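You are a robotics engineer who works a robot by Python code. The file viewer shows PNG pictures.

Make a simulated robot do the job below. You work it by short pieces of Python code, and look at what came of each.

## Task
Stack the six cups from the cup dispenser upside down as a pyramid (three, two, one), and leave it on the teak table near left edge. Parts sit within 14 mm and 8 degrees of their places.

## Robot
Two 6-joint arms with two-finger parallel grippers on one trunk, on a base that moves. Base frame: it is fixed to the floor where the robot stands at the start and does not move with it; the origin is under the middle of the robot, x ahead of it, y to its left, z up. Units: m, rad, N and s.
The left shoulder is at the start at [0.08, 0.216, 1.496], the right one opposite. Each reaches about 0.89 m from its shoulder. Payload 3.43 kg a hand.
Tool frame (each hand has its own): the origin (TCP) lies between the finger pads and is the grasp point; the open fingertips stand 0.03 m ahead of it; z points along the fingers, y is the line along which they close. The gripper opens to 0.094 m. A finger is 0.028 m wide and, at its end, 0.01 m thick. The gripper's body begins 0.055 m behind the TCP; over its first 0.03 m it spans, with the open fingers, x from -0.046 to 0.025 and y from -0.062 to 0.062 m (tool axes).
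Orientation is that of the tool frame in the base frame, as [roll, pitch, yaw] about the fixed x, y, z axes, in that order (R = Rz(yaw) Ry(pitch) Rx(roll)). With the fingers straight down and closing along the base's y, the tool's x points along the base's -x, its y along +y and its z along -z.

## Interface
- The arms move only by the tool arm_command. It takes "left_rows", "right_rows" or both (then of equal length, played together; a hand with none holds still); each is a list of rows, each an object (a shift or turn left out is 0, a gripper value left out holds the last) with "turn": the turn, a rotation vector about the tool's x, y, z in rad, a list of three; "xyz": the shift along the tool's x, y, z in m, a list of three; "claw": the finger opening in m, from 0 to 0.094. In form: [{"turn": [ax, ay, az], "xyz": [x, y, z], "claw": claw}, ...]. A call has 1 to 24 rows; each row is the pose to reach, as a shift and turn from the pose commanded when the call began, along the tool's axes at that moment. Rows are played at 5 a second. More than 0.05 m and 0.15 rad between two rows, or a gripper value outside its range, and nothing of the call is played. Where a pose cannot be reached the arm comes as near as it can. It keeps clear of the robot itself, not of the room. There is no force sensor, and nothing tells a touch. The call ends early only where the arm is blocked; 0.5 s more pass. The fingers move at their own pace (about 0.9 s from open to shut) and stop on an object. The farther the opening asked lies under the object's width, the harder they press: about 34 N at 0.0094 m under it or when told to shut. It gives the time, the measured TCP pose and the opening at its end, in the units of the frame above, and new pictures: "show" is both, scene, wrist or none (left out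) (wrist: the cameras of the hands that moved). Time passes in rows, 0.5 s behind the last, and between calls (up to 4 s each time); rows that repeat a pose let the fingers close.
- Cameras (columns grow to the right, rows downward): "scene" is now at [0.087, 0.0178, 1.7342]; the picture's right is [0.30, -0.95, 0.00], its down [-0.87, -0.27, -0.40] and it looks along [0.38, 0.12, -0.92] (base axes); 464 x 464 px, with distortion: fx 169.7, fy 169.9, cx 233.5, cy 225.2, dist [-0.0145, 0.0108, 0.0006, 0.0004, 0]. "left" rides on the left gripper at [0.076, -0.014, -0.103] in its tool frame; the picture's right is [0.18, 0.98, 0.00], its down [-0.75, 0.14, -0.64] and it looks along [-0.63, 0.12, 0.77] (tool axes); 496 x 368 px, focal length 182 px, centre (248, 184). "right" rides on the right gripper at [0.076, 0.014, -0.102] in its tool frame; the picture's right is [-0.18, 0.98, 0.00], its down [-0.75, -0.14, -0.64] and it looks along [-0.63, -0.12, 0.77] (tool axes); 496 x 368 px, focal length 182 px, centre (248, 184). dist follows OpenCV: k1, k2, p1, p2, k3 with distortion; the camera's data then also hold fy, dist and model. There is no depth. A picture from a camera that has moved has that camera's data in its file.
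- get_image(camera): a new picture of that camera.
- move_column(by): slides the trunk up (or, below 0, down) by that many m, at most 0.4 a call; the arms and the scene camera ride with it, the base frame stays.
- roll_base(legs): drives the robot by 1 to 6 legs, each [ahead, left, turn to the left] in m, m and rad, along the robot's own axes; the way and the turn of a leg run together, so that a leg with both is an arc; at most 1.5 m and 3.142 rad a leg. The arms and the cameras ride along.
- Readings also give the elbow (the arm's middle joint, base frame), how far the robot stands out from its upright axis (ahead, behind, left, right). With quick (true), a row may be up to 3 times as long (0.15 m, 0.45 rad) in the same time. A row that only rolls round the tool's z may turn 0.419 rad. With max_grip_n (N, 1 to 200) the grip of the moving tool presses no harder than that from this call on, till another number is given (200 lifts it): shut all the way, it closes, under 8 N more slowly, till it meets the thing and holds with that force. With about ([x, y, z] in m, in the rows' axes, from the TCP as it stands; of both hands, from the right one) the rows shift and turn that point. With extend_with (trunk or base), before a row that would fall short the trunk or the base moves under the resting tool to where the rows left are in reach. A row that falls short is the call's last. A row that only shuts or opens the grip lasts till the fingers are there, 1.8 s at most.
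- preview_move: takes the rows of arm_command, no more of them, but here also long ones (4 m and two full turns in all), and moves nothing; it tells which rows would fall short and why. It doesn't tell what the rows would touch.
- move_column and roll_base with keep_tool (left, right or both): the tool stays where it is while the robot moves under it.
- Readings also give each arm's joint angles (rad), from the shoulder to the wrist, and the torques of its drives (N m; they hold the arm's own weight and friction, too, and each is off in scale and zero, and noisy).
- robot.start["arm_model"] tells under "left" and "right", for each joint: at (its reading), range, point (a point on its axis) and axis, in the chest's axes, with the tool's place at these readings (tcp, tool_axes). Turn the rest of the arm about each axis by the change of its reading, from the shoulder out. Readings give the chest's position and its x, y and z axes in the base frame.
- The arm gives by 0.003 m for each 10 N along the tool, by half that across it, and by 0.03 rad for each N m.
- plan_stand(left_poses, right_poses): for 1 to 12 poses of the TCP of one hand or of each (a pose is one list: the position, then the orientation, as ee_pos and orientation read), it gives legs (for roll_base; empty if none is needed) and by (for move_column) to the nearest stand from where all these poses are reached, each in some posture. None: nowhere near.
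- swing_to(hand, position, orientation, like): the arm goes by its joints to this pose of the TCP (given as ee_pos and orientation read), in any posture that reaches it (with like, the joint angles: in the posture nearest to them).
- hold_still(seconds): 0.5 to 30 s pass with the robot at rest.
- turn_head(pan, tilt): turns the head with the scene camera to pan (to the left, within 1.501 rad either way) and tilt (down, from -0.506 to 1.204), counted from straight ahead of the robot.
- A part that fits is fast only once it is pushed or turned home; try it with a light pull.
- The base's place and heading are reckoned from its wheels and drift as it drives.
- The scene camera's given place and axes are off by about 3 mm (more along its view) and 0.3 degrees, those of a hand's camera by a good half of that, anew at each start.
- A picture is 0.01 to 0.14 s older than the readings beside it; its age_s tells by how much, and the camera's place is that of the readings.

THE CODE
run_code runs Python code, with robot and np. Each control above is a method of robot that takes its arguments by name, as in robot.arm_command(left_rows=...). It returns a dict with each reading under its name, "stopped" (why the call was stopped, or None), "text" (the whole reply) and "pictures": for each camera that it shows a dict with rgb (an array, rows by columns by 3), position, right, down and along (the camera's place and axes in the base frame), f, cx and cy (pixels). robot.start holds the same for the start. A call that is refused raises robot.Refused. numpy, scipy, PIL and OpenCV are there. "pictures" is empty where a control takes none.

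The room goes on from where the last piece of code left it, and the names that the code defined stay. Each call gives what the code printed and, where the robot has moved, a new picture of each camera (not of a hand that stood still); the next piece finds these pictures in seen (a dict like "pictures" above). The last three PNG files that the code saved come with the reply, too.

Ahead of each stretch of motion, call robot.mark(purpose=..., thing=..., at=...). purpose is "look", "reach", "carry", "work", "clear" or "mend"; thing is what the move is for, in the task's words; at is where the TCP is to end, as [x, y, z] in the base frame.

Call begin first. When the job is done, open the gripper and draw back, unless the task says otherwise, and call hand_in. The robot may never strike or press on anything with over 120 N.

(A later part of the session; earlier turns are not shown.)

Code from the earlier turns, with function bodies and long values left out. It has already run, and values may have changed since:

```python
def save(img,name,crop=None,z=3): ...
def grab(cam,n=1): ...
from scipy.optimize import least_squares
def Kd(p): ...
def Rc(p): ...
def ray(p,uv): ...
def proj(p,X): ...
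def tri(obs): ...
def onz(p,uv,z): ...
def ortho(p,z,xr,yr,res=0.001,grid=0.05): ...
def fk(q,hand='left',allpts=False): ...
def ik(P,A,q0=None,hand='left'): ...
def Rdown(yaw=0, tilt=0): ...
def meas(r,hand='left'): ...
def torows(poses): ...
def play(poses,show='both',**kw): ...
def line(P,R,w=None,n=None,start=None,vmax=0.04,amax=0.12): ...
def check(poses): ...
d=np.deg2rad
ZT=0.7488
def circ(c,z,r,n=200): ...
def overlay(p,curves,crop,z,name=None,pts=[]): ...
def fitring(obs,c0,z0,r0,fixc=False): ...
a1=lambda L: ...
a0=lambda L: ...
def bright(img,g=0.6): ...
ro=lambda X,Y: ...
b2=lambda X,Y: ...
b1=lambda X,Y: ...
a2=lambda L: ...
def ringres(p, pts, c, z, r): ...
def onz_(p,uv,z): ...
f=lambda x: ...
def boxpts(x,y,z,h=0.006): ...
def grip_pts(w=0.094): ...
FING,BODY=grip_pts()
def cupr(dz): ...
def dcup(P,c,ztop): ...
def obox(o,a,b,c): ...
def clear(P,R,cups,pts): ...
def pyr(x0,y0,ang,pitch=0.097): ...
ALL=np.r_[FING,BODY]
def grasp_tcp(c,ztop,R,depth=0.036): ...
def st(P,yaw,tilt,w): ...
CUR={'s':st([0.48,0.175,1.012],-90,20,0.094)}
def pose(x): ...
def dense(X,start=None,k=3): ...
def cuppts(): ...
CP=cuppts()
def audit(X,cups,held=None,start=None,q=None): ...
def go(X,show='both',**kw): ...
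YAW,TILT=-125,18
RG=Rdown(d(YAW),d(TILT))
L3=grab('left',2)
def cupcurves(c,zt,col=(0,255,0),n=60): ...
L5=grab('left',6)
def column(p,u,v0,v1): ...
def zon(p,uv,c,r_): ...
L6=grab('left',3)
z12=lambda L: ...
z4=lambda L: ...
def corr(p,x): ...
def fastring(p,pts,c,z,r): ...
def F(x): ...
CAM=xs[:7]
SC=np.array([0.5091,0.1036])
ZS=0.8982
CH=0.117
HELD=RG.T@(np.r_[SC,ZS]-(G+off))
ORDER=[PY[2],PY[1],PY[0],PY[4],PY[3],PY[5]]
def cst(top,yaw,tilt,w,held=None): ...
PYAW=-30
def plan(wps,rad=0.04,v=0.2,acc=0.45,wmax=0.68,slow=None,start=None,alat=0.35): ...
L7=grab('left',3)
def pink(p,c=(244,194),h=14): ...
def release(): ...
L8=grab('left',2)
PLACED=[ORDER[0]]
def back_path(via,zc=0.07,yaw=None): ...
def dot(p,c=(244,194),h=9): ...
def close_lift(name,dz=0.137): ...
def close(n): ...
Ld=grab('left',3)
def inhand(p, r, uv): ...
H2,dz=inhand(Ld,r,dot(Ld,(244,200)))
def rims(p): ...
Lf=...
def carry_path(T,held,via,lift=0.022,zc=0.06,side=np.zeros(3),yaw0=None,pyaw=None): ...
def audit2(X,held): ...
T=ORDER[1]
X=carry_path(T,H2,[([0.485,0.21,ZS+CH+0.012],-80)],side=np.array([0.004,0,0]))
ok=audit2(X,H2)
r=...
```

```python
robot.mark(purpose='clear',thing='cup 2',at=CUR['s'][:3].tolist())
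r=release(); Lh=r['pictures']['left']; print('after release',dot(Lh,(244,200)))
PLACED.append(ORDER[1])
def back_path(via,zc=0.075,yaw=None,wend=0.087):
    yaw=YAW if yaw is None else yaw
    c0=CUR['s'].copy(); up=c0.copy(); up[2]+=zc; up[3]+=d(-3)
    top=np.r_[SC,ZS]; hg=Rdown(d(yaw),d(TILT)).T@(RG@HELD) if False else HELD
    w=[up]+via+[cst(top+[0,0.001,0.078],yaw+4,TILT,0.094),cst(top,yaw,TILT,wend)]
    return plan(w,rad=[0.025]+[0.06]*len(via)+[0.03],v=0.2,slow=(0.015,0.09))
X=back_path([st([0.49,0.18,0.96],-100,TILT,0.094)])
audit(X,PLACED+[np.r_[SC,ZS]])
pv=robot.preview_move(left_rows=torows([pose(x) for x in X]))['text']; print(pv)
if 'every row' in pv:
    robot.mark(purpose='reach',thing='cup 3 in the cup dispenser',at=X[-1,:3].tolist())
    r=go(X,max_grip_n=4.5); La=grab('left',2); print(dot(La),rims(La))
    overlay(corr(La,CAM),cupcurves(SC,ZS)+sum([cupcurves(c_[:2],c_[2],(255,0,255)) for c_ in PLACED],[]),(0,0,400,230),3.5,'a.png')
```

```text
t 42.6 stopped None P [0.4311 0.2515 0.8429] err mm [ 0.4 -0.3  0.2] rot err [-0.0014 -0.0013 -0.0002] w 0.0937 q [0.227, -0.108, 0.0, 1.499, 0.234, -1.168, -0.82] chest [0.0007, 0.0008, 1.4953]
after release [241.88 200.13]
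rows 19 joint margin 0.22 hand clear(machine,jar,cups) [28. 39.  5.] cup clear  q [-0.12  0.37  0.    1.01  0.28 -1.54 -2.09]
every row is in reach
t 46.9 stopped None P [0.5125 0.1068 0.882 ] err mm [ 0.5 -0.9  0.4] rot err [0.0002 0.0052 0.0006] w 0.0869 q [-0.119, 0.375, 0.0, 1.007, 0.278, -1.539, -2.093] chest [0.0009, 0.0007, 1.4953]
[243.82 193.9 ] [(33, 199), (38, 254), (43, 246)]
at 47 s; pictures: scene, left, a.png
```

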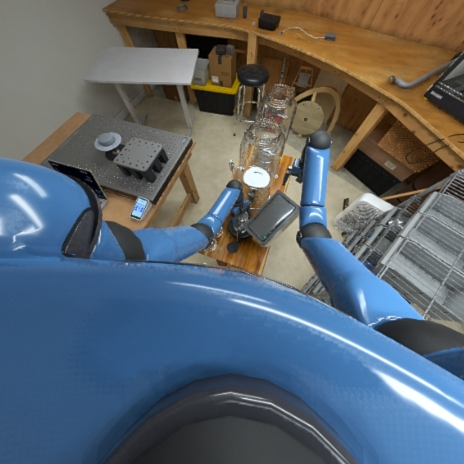

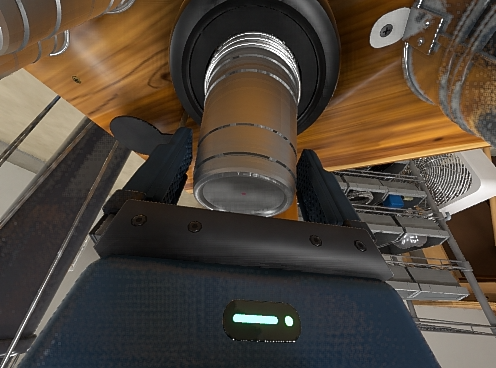

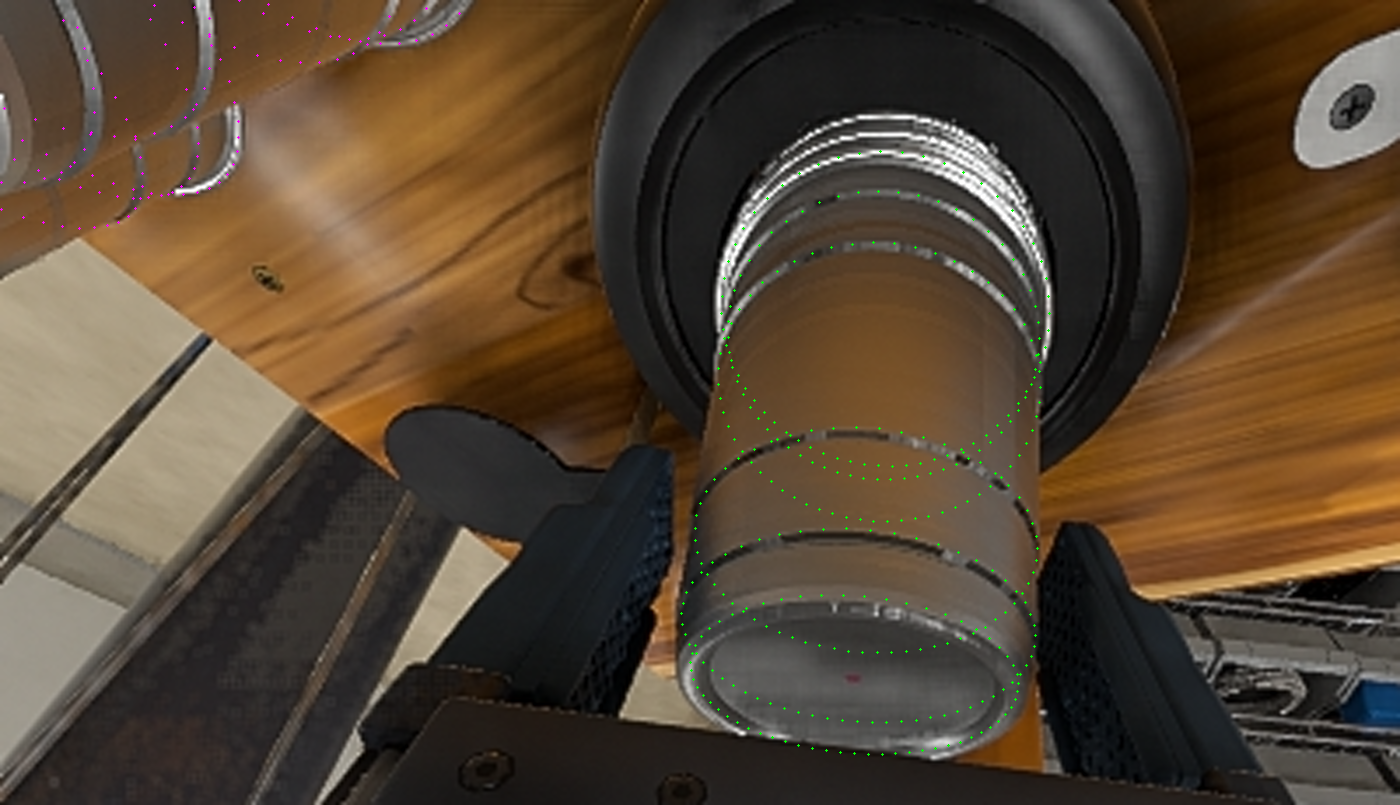

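```python
r=close(4.5)
y=CUR['s'].copy(); y[2]+=0.04
if r['left_width']<0.0769:
    robot.mark(purpose='carry',thing='cup 3',at=y[:3].tolist())
    r=go(plan([y],v=0.07,acc=0.12))
Lc=grab('left',2); print(dot(Lc),rims(Lc))
save(Lc['rgb'],'a.png',(170,0,330,230),5)
```

```text
t 49.2 stopped None P [0.5125 0.1067 0.8821] err mm [ 0.5 -1.   0.5] rot err [ 0.0013 -0.0002 -0.0011] w 0.0768 q [-0.12, 0.374, 0.0, 1.012, 0.278, -1.538, -2.091] chest [0.0008, 0.0008, 1.4953]
t 50.7 stopped None P [0.5119 0.1073 0.9233] err mm [-0.1 -0.4  1.7] rot err [ 0.0013 -0.0002 -0.0031] w 0.0763 q [-0.119, 0.339, 0.0, 1.194, 0.278, -1.681, -2.051] chest [0.0009, 0.0008, 1.4953]
[244.63 193.6 ] [(20, 247), (24, 173), (43, 234)]
at 51 s; pictures: scene, left, a.png
```

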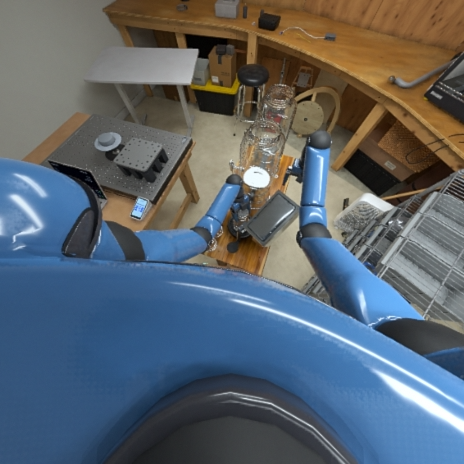

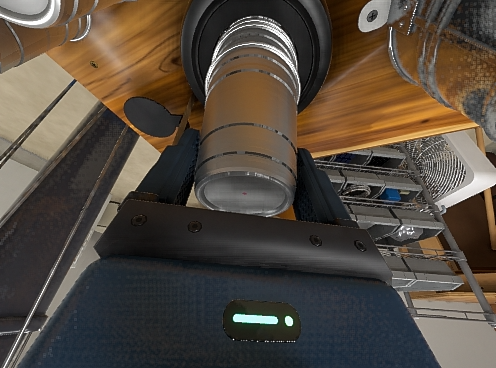

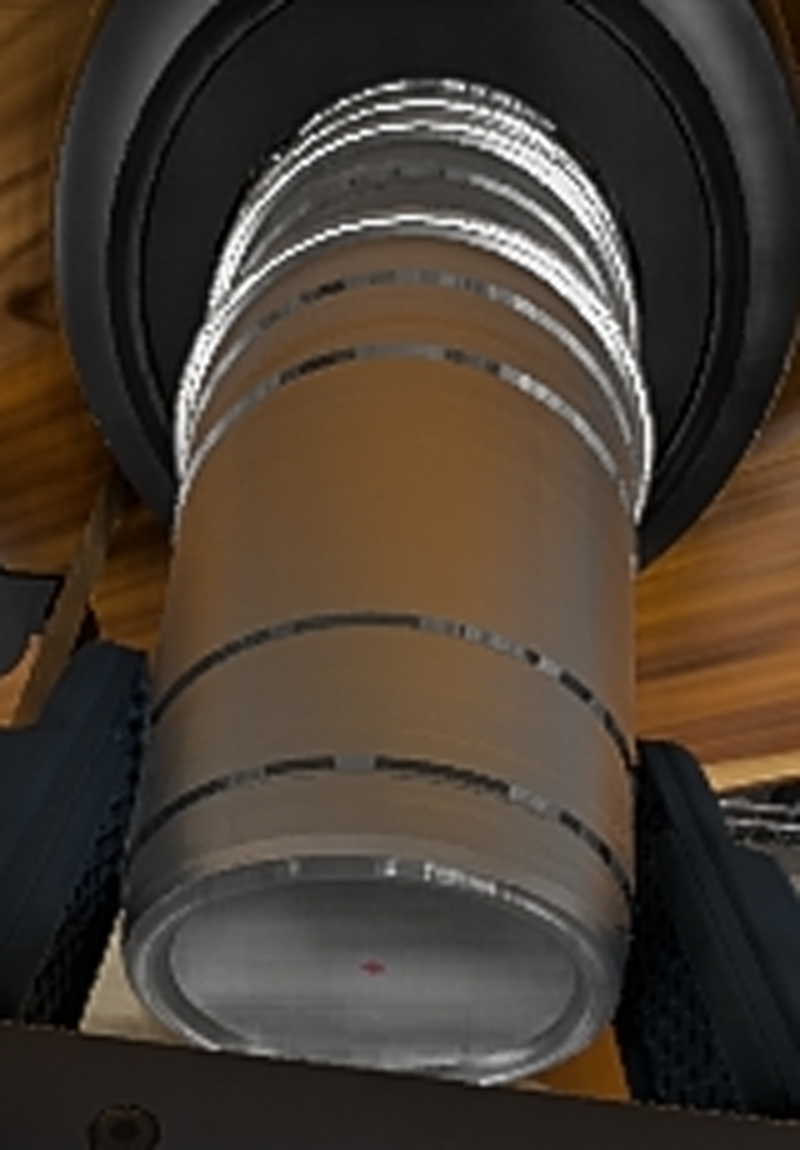

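```python
def rimv(p,lo=40,hi=53):
    c=p['rgb'][lo:hi,251:256].astype(float).mean((1,2)); i=c.argmax(); w=np.clip(c[i-1:i+2]-100,0,None)
    return lo+i+0.5+(w@[-1,0,1])/w.sum()
print([round(rimv(p,42,53),2) for p in (L3,L5,L6,L7,L8,Ld,Lc)])
def held_est(p,r,lo=42):
    # shift of the cup in the hand (forward, up) at its rim, against cup 1, from the dot and the rim line
    P,R=meas(r); q=corr(p,CAM); top=P+R@HELD; f=-R[:,0].copy(); f[2]=0; f/=np.linalg.norm(f)
    def model(x):
        fw,up,tl=x
        a=top+f*(fw-tl*0.035)+[0,0,up-0.0046]; b=top+f*(fw+tl*0.075-0.0465)+[0,0,up-0.1146-tl*0.0465]
        return proj(q,[a,b])[:,1]
    obs=np.array([dot(p,(244,197),11)[1]-193.9,rimv(p,lo,53)-45.6]); m0=model([0,0,0])
    x=least_squares(lambda x:np.r_[(model(x)-m0-obs)/0.3,x[0]/0.001,x[1]/0.004,x[2]/0.01],[0,0,0],x_scale=0.001).x
    print('fwd, up mm, tilt deg',(x[:2]*1000).round(1),np.rad2deg(x[2]).round(2))
    return HELD+R.T@(f*(x[0]+x[2]*0.08)+[0,0,x[1]-abs(x[2])*0.02])
H3=held_est(Lc,r); print(H3)
T=ORDER[2]
X=carry_path(T,H3,[([0.53,0.215,ZS+CH+0.012],-80)],side=np.array([0.004,0.002,0]))
ok=audit2(X,H3); print(X.round(3))
```

```text
[np.float64(45.5), np.float64(45.96), np.float64(46.05), np.float64(45.04), np.float64(45.09), np.float64(49.33), np.float64(43.5)]
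fwd, up mm, tilt deg [-1.   0.1] -0.46
[-8.29993687e-03 -4.14865715e-05 -1.46838241e-02]
rows 19 joint margin 0.06 hand clear(machine,jar,cups) [28. 39. 29.] cup clear [15. 83.  4.] q [ 0.15  0.16  0.    1.21  0.22 -1.13 -0.75]
cup vs stack 9 cup vs placed [78, 81, 88, 93, 89, 78, 67, 58, 49, 39, 30, 22, 18, 17, 15, 12, 8, 5, 4]
every row is in reach
[[ 0.512  0.108  0.93  -2.177  0.314  0.   ]
 [ 0.512  0.107  0.956 -2.163  0.314  0.   ]
 [ 0.511  0.107  0.991 -2.145  0.314  0.   ]
 [ 0.511  0.109  1.011 -2.116  0.314  0.   ]
 [ 0.513  0.121  1.019 -2.037  0.314  0.   ]
 [ 0.517  0.14   1.018 -1.908  0.314  0.   ]
 [ 0.52   0.161  1.016 -1.775  0.314  0.   ]
 [ 0.523  0.18   1.013 -1.642  0.314  0.   ]
 [ 0.526  0.196  1.007 -1.508  0.314  0.   ]
 [ 0.528  0.209  0.998 -1.375  0.314  0.   ]
 [ 0.529  0.22   0.987 -1.242  0.314  0.   ]
 [ 0.531  0.228  0.974 -1.109  0.314  0.   ]
 [ 0.531  0.234  0.958 -0.975  0.314  0.   ]
 [ 0.532  0.239  0.941 -0.842  0.314  0.   ]
 [ 0.532  0.243  0.921 -0.709  0.314  0.   ]
 [ 0.532  0.247  0.89  -0.583  0.314  0.   ]
 [ 0.53   0.246  0.866 -0.543  0.314  0.   ]
 [ 0.529  0.246  0.856 -0.531  0.314  0.   ]
 [ 0.529  0.246  0.849 -0.524  0.314  0.   ]]
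at 51 s; pictures: scene
```

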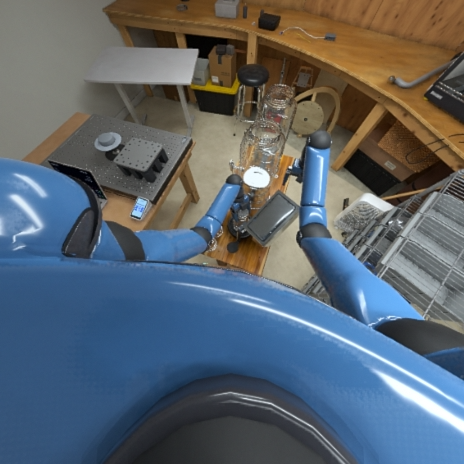

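```python
robot.mark(purpose='carry',thing='cup 3 (bottom row, far end)',at=X[-1,:3].tolist())
r=go(X)
Lg=grab('left',2); print(dot(Lg))
overlay(corr(Lg,CAM),cupcurves(T[:2],T[2])+cupcurves(PLACED[1][:2],PLACED[1][2],(255,0,255)),(60,0,400,230),4,'a.png');
```

```text
t 54.9 stopped None P [0.5307 0.2444 0.8477] err mm [ 1.7 -1.3 -1.6] rot err [-0.0012  0.0009  0.0025] w 0.0763 q [0.152, 0.161, 0.0, 1.21, 0.216, -1.129, -0.744] chest [0.0008, 0.0009, 1.4953]
[244.7  193.55]
at 55 s; pictures: scene, left, a.png
```

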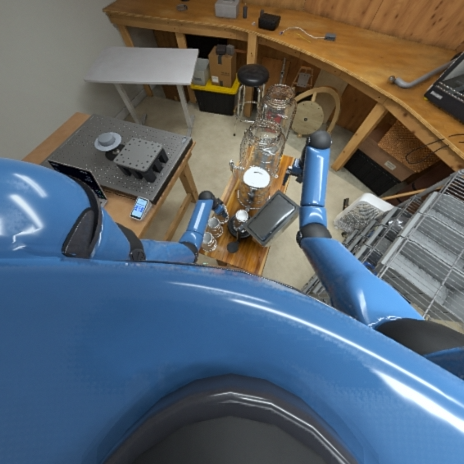

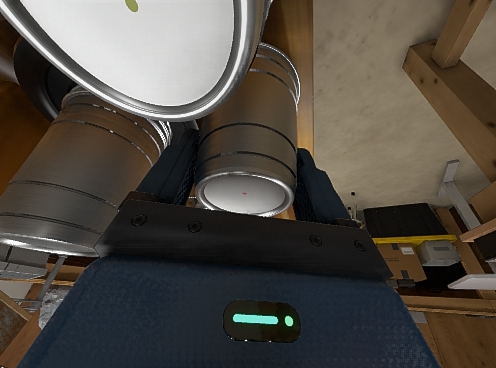

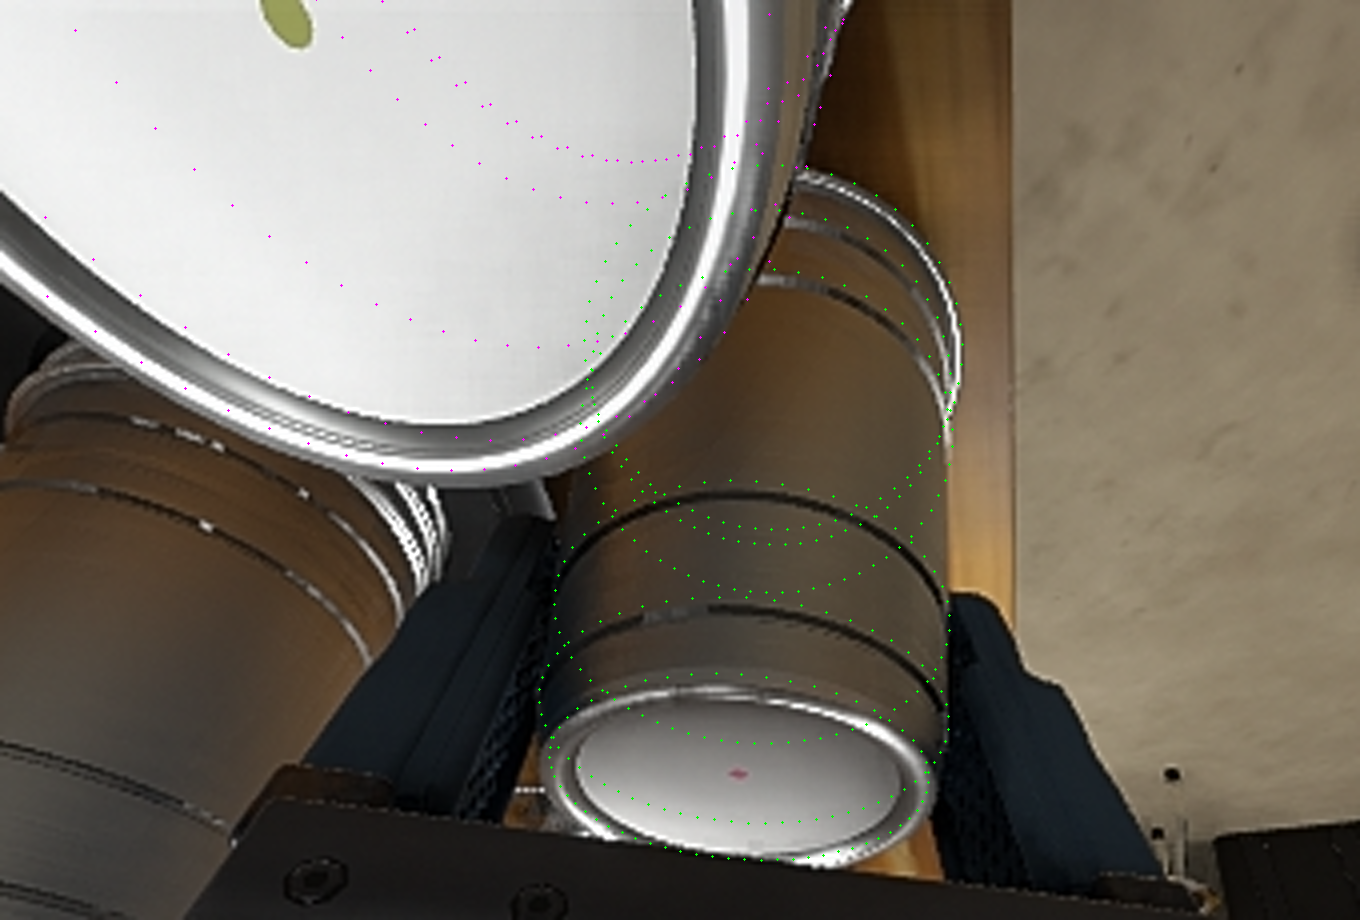

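```python
robot.mark(purpose='clear',thing='cup 3',at=CUR['s'][:3].tolist())
r=release(); Lh3=grab('left',2); print('after release',dot(Lh3))
ZD=ZT+CH-0.0046
c1=onz(corr(L8,CAM),dot(L8),ZD); c1b=onz(corr(Lh,CAM),dot(Lh,(130,24),16),ZD)
c2=onz(corr(Lh,CAM),dot(Lh,(244,200)),ZD); c2b=onz(corr(Lg,CAM),(60+287/4,17/4),ZD)
c3=onz(corr(Lh3,CAM),dot(Lh3),ZD)
print(c1,c1b,c2,c2b,c3)
PLACED.append(ORDER[2])
X=back_path([st([0.525,0.18,0.96],-95,TILT,0.094)])
audit(X,PLACED+[np.r_[SC,ZS]])
pv=robot.preview_move(left_rows=torows([pose(x) for x in X]))['text']; print(pv)
if 'every row' in pv:
    robot.mark(purpose='reach',thing='cup 4 in the cup dispenser',at=X[-1,:3].tolist())
    r=go(X,max_grip_n=4.5); La=grab('left',2); print(dot(La),rims(La))
    overlay(corr(La,CAM),cupcurves(SC,ZS)+sum([cupcurves(c_[:2],c_[2],(255,0,255)) for c_ in PLACED[:2]],[]),(0,0,400,230),3.5,'a.png')
```

```text
t 55.7 stopped None P [0.5308 0.2449 0.8478] err mm [ 1.8 -0.8 -1.5] rot err [-0.0012  0.0009  0.0025] w 0.0939 q [0.154, 0.162, 0.0, 1.208, 0.216, -1.131, -0.745] chest [0.0008, 0.0008, 1.4953]
after release [244.86 191.9 ]
[0.3371 0.256  0.8612] [0.3405 0.2555 0.8612] [0.4364 0.2496 0.8612] [0.4349 0.249  0.8612] [0.5327 0.2446 0.8612]
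rows 18 joint margin 0.24 hand clear(machine,jar,cups) [28. 39.  5.] cup clear  q [-0.12  0.37  0.    1.01  0.28 -1.54 -2.09]
every row is in reach
t 59.8 stopped None P [0.5121 0.107  0.8804] err mm [ 0.1 -0.7 -1.2] rot err [ 0.004   0.0002 -0.0017] w 0.0871 q [-0.12, 0.37, 0.0, 1.016, 0.272, -1.538, -2.091] chest [0.0008, 0.0007, 1.4953]
[243.13 194.08] [(38, 191), (44, 244)]
at 60 s; pictures: scene, left, a.png
```

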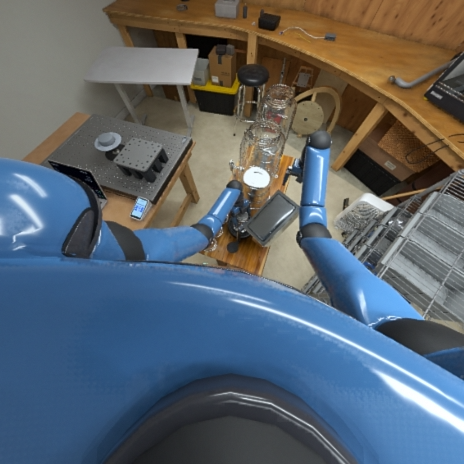

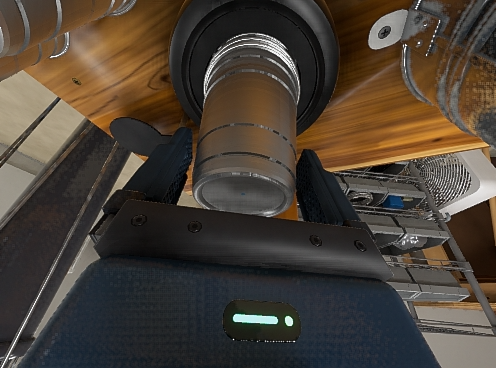

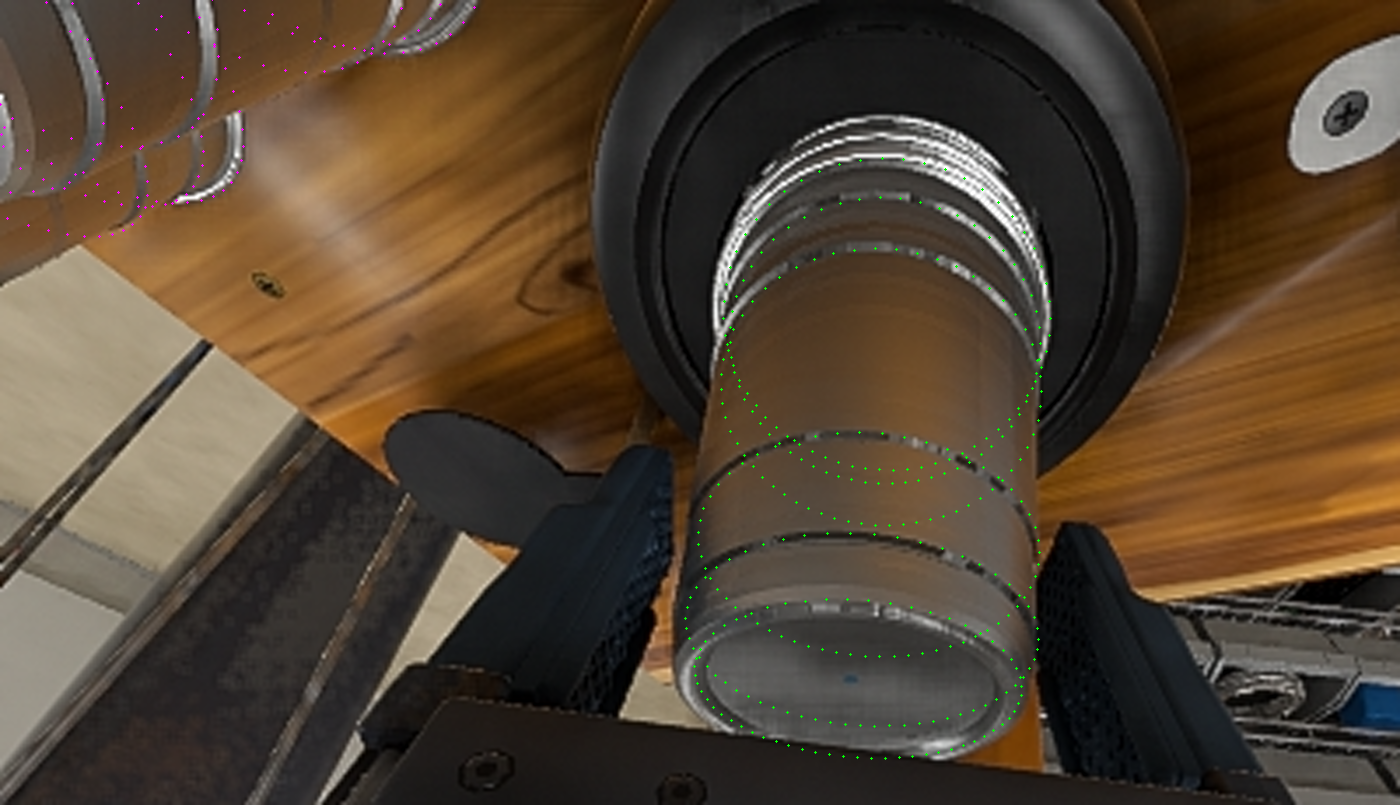

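```python
H=0.116
PLACED=[np.array([0.338,0.2555,ZT+H]),np.array([0.4355,0.2493,ZT+H]),np.array([0.5327,0.2446,ZT+H])]
def take(name):
    r=close(4.5)
    y=CUR['s'].copy(); y[2]+=0.04
    if r['left_width']<0.0771:
        robot.mark(purpose='carry',thing=name,at=y[:3].tolist())
        r=go(plan([y],v=0.07,acc=0.12))
    p=grab('left',2); print(dot(p),rims(p))
    save(p['rgb'],'a.png',(170,0,330,230),4)
    return r,p
r,Lc=take('cup 4')
H4=held_est(Lc,r)
T=np.r_[(PLACED[0][:2]+PLACED[1][:2])/2,ZT+2*H]
X=carry_path(T,H4,[([0.48,0.205,ZS+CH+0.024],-85)],zc=0.04)
ok=audit2(X,H4); print(X.round(3))
```

```text
t 62.5 stopped None P [0.5127 0.1079 0.881 ] err mm [ 0.7  0.2 -0.6] rot err [ 0.004   0.0002 -0.0017] w 0.077 q [-0.12, 0.375, 0.0, 1.011, 0.274, -1.538, -2.091] chest [0.0008, 0.0008, 1.4953]
t 64.1 stopped None P [0.513  0.1064 0.9205] err mm [ 1.  -1.3 -1.1] rot err [ 0.004   0.0002 -0.0017] w 0.0765 q [-0.12, 0.342, 0.0, 1.187, 0.274, -1.676, -2.051] chest [0.0009, 0.0008, 1.4953]
[244.49 194.97] [(25, 232), (44, 244)]
fwd, up mm, tilt deg [-0.8  1.1] -0.39
rows 19 joint margin 0.05 hand clear(machine,jar,cups) [28. 39. 66.] cup clear [15. 84. -2.] q [ 0.27 -0.27  0.    2.03  0.22 -1.53 -0.78]
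cup vs stack 9 cup vs placed [58, 60, 68, 76, 75, 65, 58, 56, 55, 53, 52, 49, 47, 44, 40, 29, 14, 4, -2]
every row is in reach
[[ 0.512  0.108  0.93  -2.177  0.314  0.   ]
 [ 0.512  0.107  0.954 -2.164  0.314  0.   ]
 [ 0.511  0.107  0.988 -2.146  0.314  0.   ]
 [ 0.511  0.109  1.01  -2.121  0.314  0.   ]
 [ 0.507  0.119  1.019 -2.05   0.314  0.   ]
 [ 0.501  0.138  1.02  -1.929  0.314  0.   ]
 [ 0.495  0.159  1.021 -1.799  0.314  0.   ]
 [ 0.488  0.177  1.021 -1.67   0.314  0.   ]
 [ 0.479  0.193  1.02  -1.541  0.314  0.   ]
 [ 0.468  0.206  1.019 -1.411  0.314  0.   ]
 [ 0.456  0.216  1.017 -1.282  0.314  0.   ]
 [ 0.444  0.225  1.015 -1.152  0.314  0.   ]
 [ 0.43   0.232  1.012 -1.023  0.314  0.   ]
 [ 0.416  0.239  1.009 -0.894  0.314  0.   ]
 [ 0.402  0.246  1.005 -0.764  0.314  0.   ]
 [ 0.39   0.251  0.995 -0.639  0.314  0.   ]
 [ 0.385  0.254  0.979 -0.559  0.314  0.   ]
 [ 0.384  0.254  0.97  -0.535  0.314  0.   ]
 [ 0.384  0.254  0.963 -0.524  0.314  0.   ]]
at 64 s; pictures: scene, left, a.png
```

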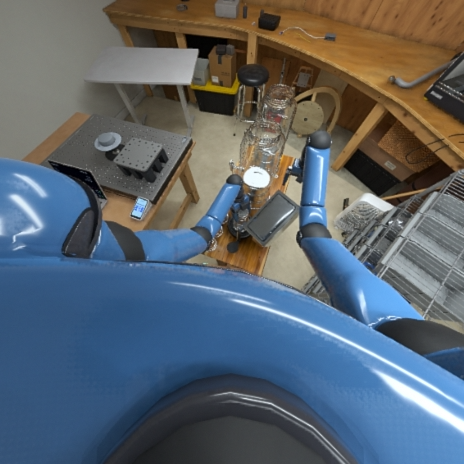

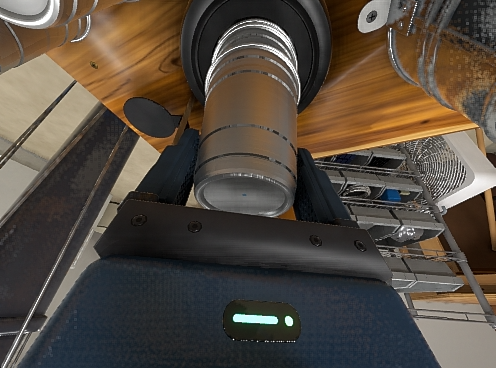

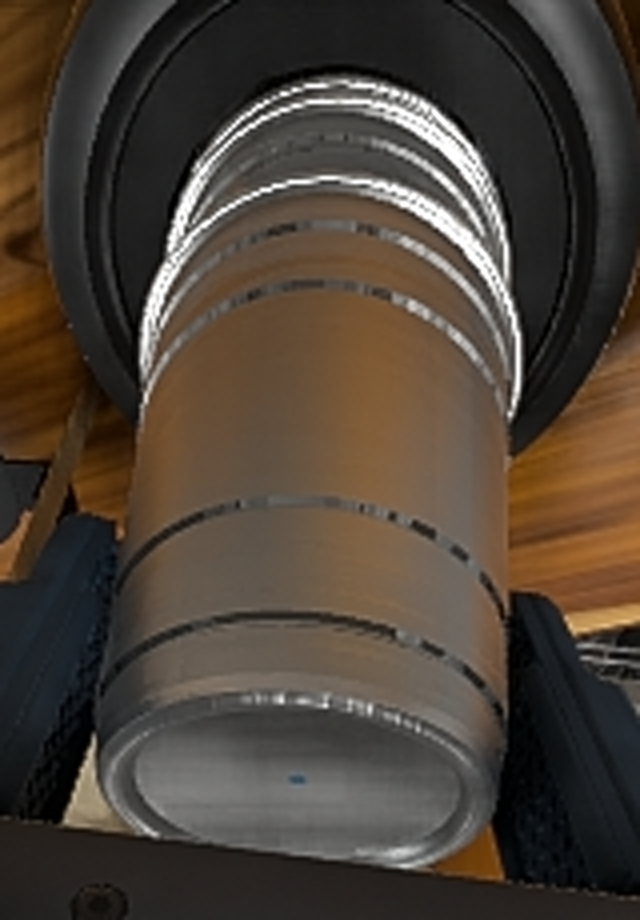

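```python
X=carry_path(T,H4,[([0.48,0.205,ZS+CH+0.024],-85)],zc=0.045)
robot.mark(purpose='carry',thing='cup 4 (second row, near)',at=X[-1,:3].tolist())
r=go(X)
Lg=grab('left',2); print(dot(Lg),rimv(Lg))
overlay(corr(Lg,CAM),cupcurves(T[:2],T[2])+[(circ(c_[:2],c_[2],0.0312,60),(255,0,255)) for c_ in PLACED],(100,0,400,230),4,'a.png');
```

```text
t 68.2 stopped None P [0.383  0.253  0.9643] err mm [-0.6 -1.3  1.1] rot err [ 0.0006  0.0022 -0.0032] w 0.0763 q [0.272, -0.269, 0.0, 2.028, 0.222, -1.538, -0.782] chest [0.0007, 0.0008, 1.4954]
[244.51 194.96] 43.99844683393071
at 68 s; pictures: scene, left, a.png
```

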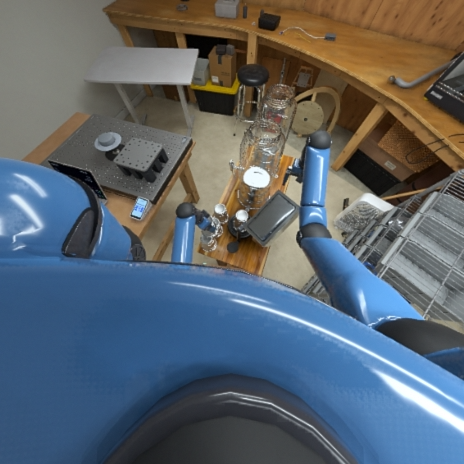

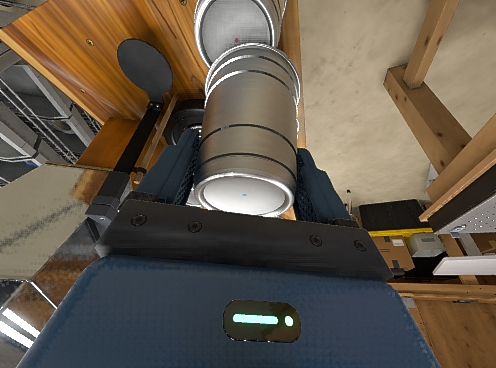

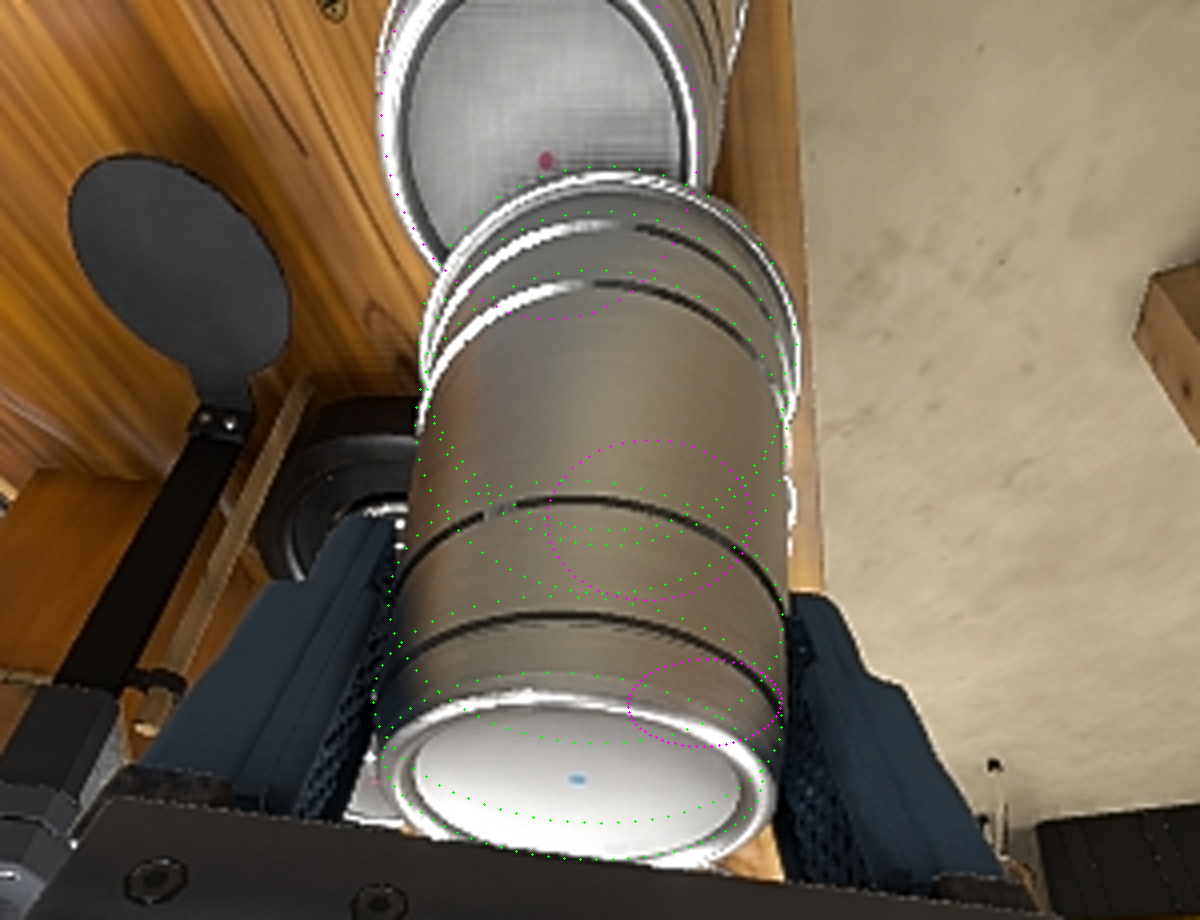

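```python
robot.mark(purpose='clear',thing='cup 4',at=CUR['s'][:3].tolist())
r=release(); Lh4=grab('left',2); print('after release',dot(Lh4),rimv(Lh4))
c4=onz(corr(Lh4,CAM),dot(Lh4),ZT+2*H-0.0046); print(c4,'c1',onz(corr(Lh4,CAM),dot(Lh4,(236,40)),ZT+H-0.0046))
overlay(corr(Lh4,CAM),cupcurves(T[:2],T[2])+[(circ(c_[:2],c_[2],0.0312,60),(255,0,255)) for c_ in PLACED],(100,0,400,230),4,'a.png');
PLACED.append(T.copy())
X=back_path([st([0.475,0.195,1.02],-85,TILT,0.094)],zc=0.068)
audit(X,PLACED+[np.r_[SC,ZS]])
print([round(clear(*pose(x)[:2],PLACED,ALL)[2]*1000) for x in X])
pv=robot.preview_move(left_rows=torows([pose(x) for x in X]))['text']; print(pv); print(X.round(3))
```

```text
t 69.0 stopped None P [0.383  0.253  0.9638] err mm [-0.6 -1.3  0.6] rot err [ 0.0006  0.0022 -0.0032] w 0.094 q [0.272, -0.269, 0.0, 2.026, 0.222, -1.536, -0.782] chest [0.0007, 0.0009, 1.4953]
after release [244.33 196.28] 45.357142857142854
[0.3934 0.2504 0.9762] c1 [0.34   0.2551 0.8602]
rows 18 joint margin 0.12 hand clear(machine,jar,cups) [28. 39.  5.] cup clear  q [-0.12  0.37  0.    1.01  0.28 -1.54 -2.09]
[9, 11, 16, 20, 20, 19, 21, 25, 30, 36, 42, 52, 65, 79, 87, 78, 71, 67]
every row is in reach
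[[ 0.384  0.254  0.972 -0.53   0.314  0.094]
 [ 0.384  0.254  0.998 -0.55   0.314  0.094]
 [ 0.386  0.253  1.02  -0.59   0.314  0.094]
 [ 0.395  0.247  1.028 -0.689  0.314  0.094]
 [ 0.408  0.238  1.028 -0.822  0.314  0.094]
 [ 0.422  0.229  1.027 -0.956  0.314  0.094]
 [ 0.435  0.221  1.025 -1.09   0.314  0.094]
 [ 0.448  0.211  1.022 -1.224  0.314  0.094]
 [ 0.46   0.2    1.018 -1.358  0.314  0.094]
 [ 0.472  0.188  1.012 -1.491  0.314  0.094]
 [ 0.482  0.173  1.004 -1.625  0.314  0.094]
 [ 0.491  0.157  0.993 -1.759  0.314  0.094]
 [ 0.499  0.139  0.981 -1.893  0.314  0.094]
 [ 0.507  0.121  0.966 -2.026  0.314  0.094]
 [ 0.511  0.11   0.943 -2.119  0.314  0.092]
 [ 0.512  0.108  0.912 -2.155  0.314  0.09 ]
 [ 0.512  0.108  0.89  -2.174  0.314  0.088]
 [ 0.512  0.108  0.882 -2.182  0.314  0.087]]
at 69 s; pictures: scene, left, a.png
```

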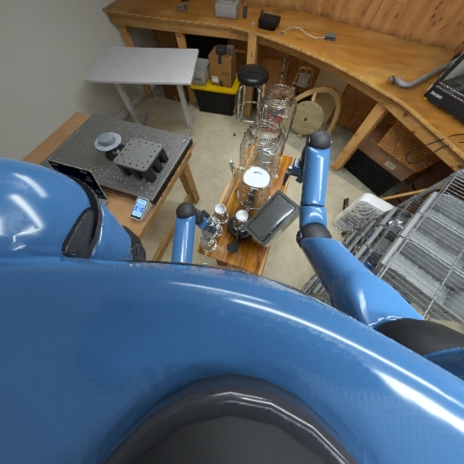

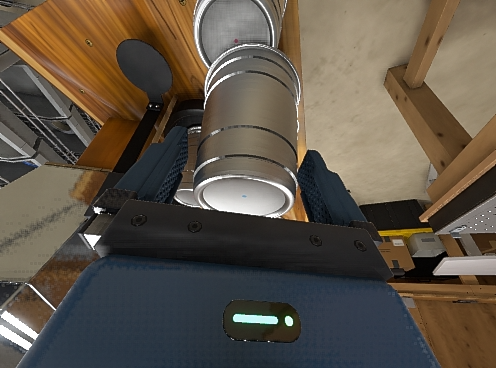

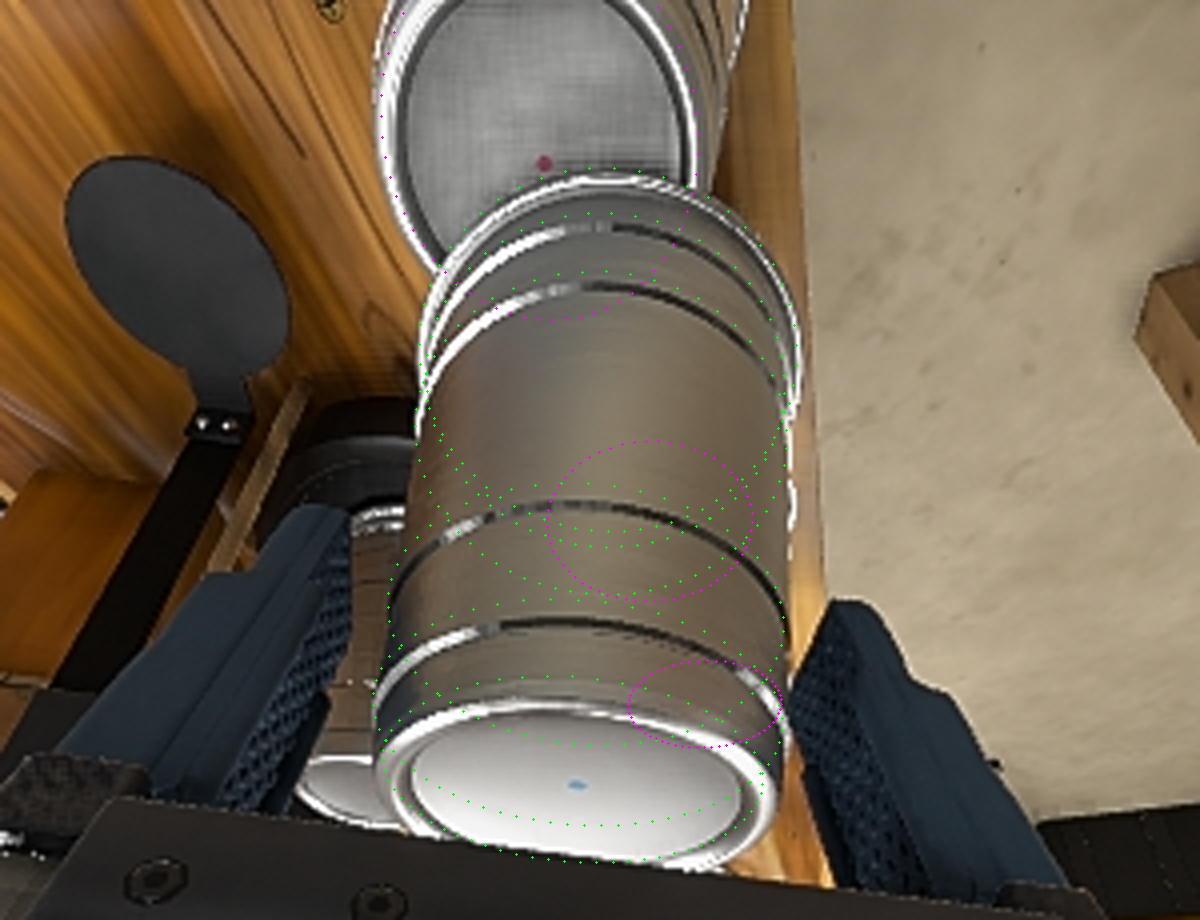

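```python
PLACED[3]=np.array([0.3885,0.2522,0.9825])
X=back_path([st([0.475,0.195,1.022],-85,TILT,0.094)],zc=0.072)
audit(X,PLACED+[np.r_[SC,ZS]])
robot.mark(purpose='reach',thing='cup 5 in the cup dispenser',at=X[-1,:3].tolist())
r=go(X,max_grip_n=4.5); La=grab('left',2); print(dot(La),rims(La))
overlay(corr(La,CAM),cupcurves(SC,ZS)+sum([cupcurves(c_[:2],c_[2],(255,0,255)) for c_ in PLACED[:2]+PLACED[3:]],[]),(0,0,400,300),3.5,'b.png')
if np.abs(dot(La)-[244,194]).max()<3.5:
    r,Lc=take('cup 5')
    H5=held_est(Lc,r)
```

```text
rows 18 joint margin 0.12 hand clear(machine,jar,cups) [28. 39.  5.] cup clear  q [-0.12  0.37  0.    1.01  0.28 -1.54 -2.09]
t 73.2 stopped None P [0.5122 0.1063 0.8825] err mm [ 0.2 -1.4  0.9] rot err [ 0.0032  0.0008 -0.0047] w 0.088 q [-0.124, 0.372, 0.0, 1.018, 0.272, -1.543, -2.091] chest [0.0007, 0.0008, 1.4953]
[244.98 191.16] [(36, 248), (41, 249)]
t 74.9 stopped None P [0.5124 0.1065 0.8823] err mm [ 0.4 -1.2  0.7] rot err [ 0.0021  0.0027 -0.005 ] w 0.0766 q [-0.124, 0.374, 0.0, 1.012, 0.272, -1.543, -2.091] chest [0.0008, 0.0008, 1.4953]
t 76.7 stopped None P [0.5114 0.1063 0.921 ] err mm [-0.6 -1.4 -0.6] rot err [ 0.0065 -0.0015 -0.0037] w 0.076 q [-0.122, 0.34, 0.0, 1.194, 0.272, -1.679, -2.053] chest [0.0009, 0.0008, 1.4953]
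[244.45 192.23] [(43, 216)]
fwd, up mm, tilt deg [-0.8 -1. ] -0.37
at 77 s; pictures: scene, left, b.png, a.png
```

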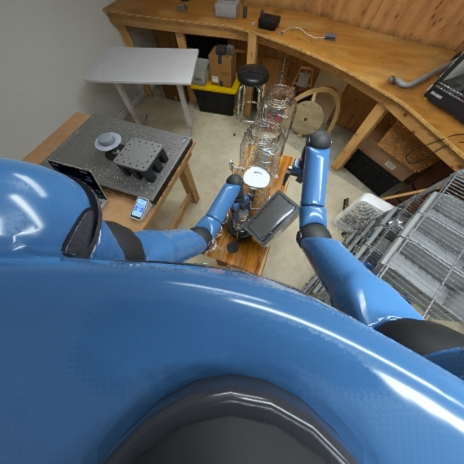

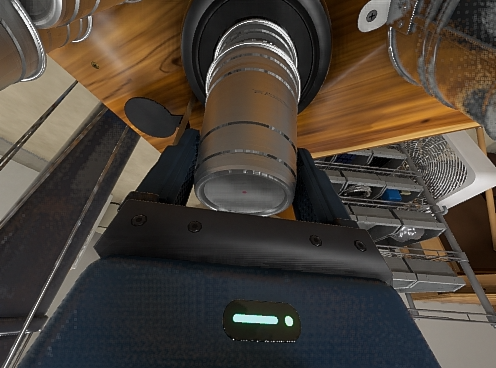

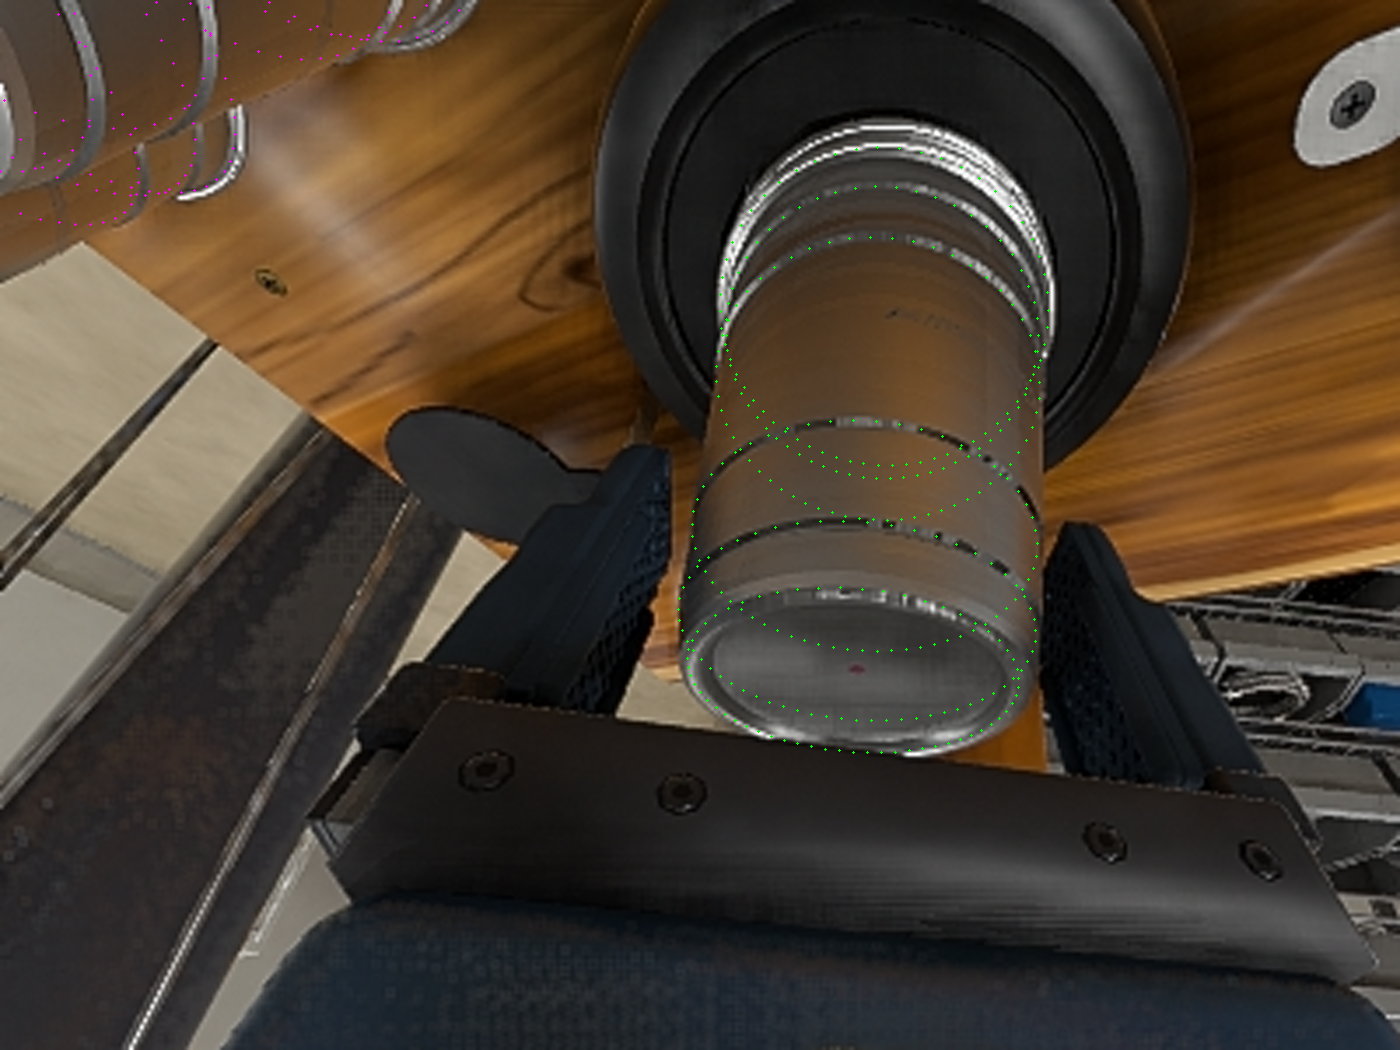

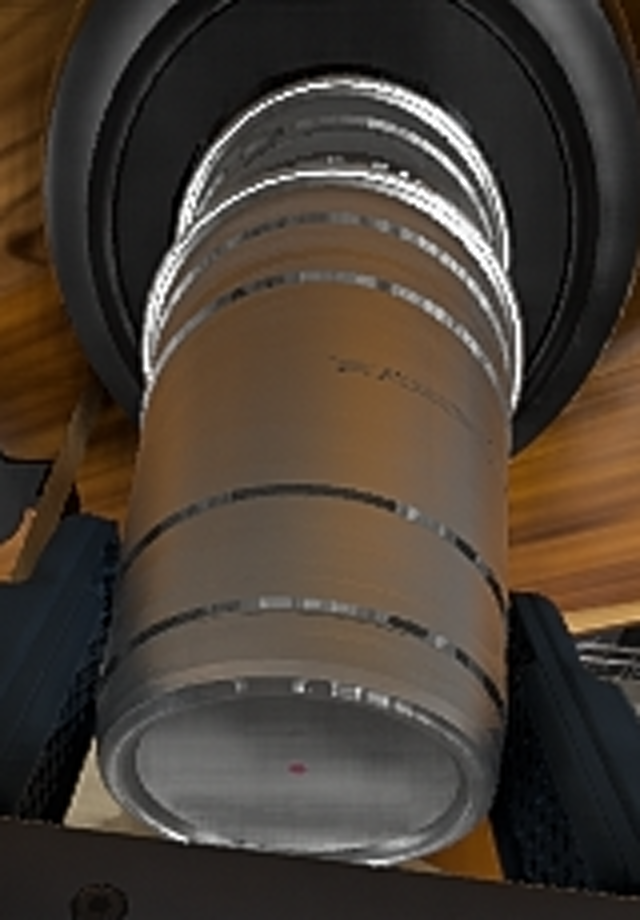

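```python
overlay(corr(Lc,CAM),cupcurves(PLACED[3][:2],PLACED[3][2],(255,0,255),120),(0,0,120,110),9,'a.png')
T=np.array([0.4853,0.2468,0.9822])
X=carry_path(T,H5,[([0.515,0.2,ZS+CH+0.024],-85)],zc=0.045,side=np.array([0.005,0,0]))
ok=audit2(X,H5); print(X.round(3))
print('vs cup4',[round(dcup(CP+pose(x)[0]+pose(x)[1]@H5,PLACED[3][:2],PLACED[3][2])*1000) for x in X])
print([round(clear(*pose(x)[:2],PLACED,np.r_[grip_pts(0.076)[0],BODY])[2]*1000) for x in X])
```

```text
rows 18 joint margin 0.05 hand clear(machine,jar,cups) [28. 39. 29.] cup clear [15. 84. -1.] q [ 0.18 -0.01  0.    1.78  0.2  -1.54 -0.69]
cup vs stack 9 cup vs placed [58, 60, 69, 76, 73, 62, 56, 55, 51, 44, 38, 32, 27, 21, 15, 9, 5, -1]
every row is in reach
[[ 0.512  0.108  0.931 -2.177  0.314  0.   ]
 [ 0.512  0.107  0.958 -2.163  0.314  0.   ]
 [ 0.511  0.107  0.993 -2.144  0.314  0.   ]
 [ 0.511  0.11   1.014 -2.112  0.314  0.   ]
 [ 0.512  0.123  1.022 -2.021  0.314  0.   ]
 [ 0.512  0.143  1.023 -1.887  0.314  0.   ]
 [ 0.513  0.163  1.023 -1.751  0.314  0.   ]
 [ 0.513  0.18   1.023 -1.615  0.314  0.   ]
 [ 0.511  0.195  1.022 -1.479  0.314  0.   ]
 [ 0.509  0.207  1.021 -1.343  0.314  0.   ]
 [ 0.506  0.216  1.02  -1.207  0.314  0.   ]
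 [ 0.502  0.225  1.018 -1.071  0.314  0.   ]
 [ 0.498  0.231  1.016 -0.935  0.314  0.   ]
 [ 0.493  0.238  1.011 -0.8    0.314  0.   ]
 [ 0.489  0.244  1.002 -0.664  0.314  0.   ]
 [ 0.485  0.248  0.986 -0.56   0.314  0.   ]
 [ 0.483  0.249  0.973 -0.534  0.314  0.   ]
 [ 0.482  0.249  0.967 -0.524  0.314  0.   ]]
vs cup4 [102, 99, 102, 102, 93, 80, 68, 59, 51, 44, 38, 32, 27, 21, 15, 9, 5, 4]
[87, 91, 103, 103, 97, 85, 74, 66, 60, 55, 52, 49, 47, 44, 41, 36, 31, 29]
at 77 s; pictures: scene, a.png
```

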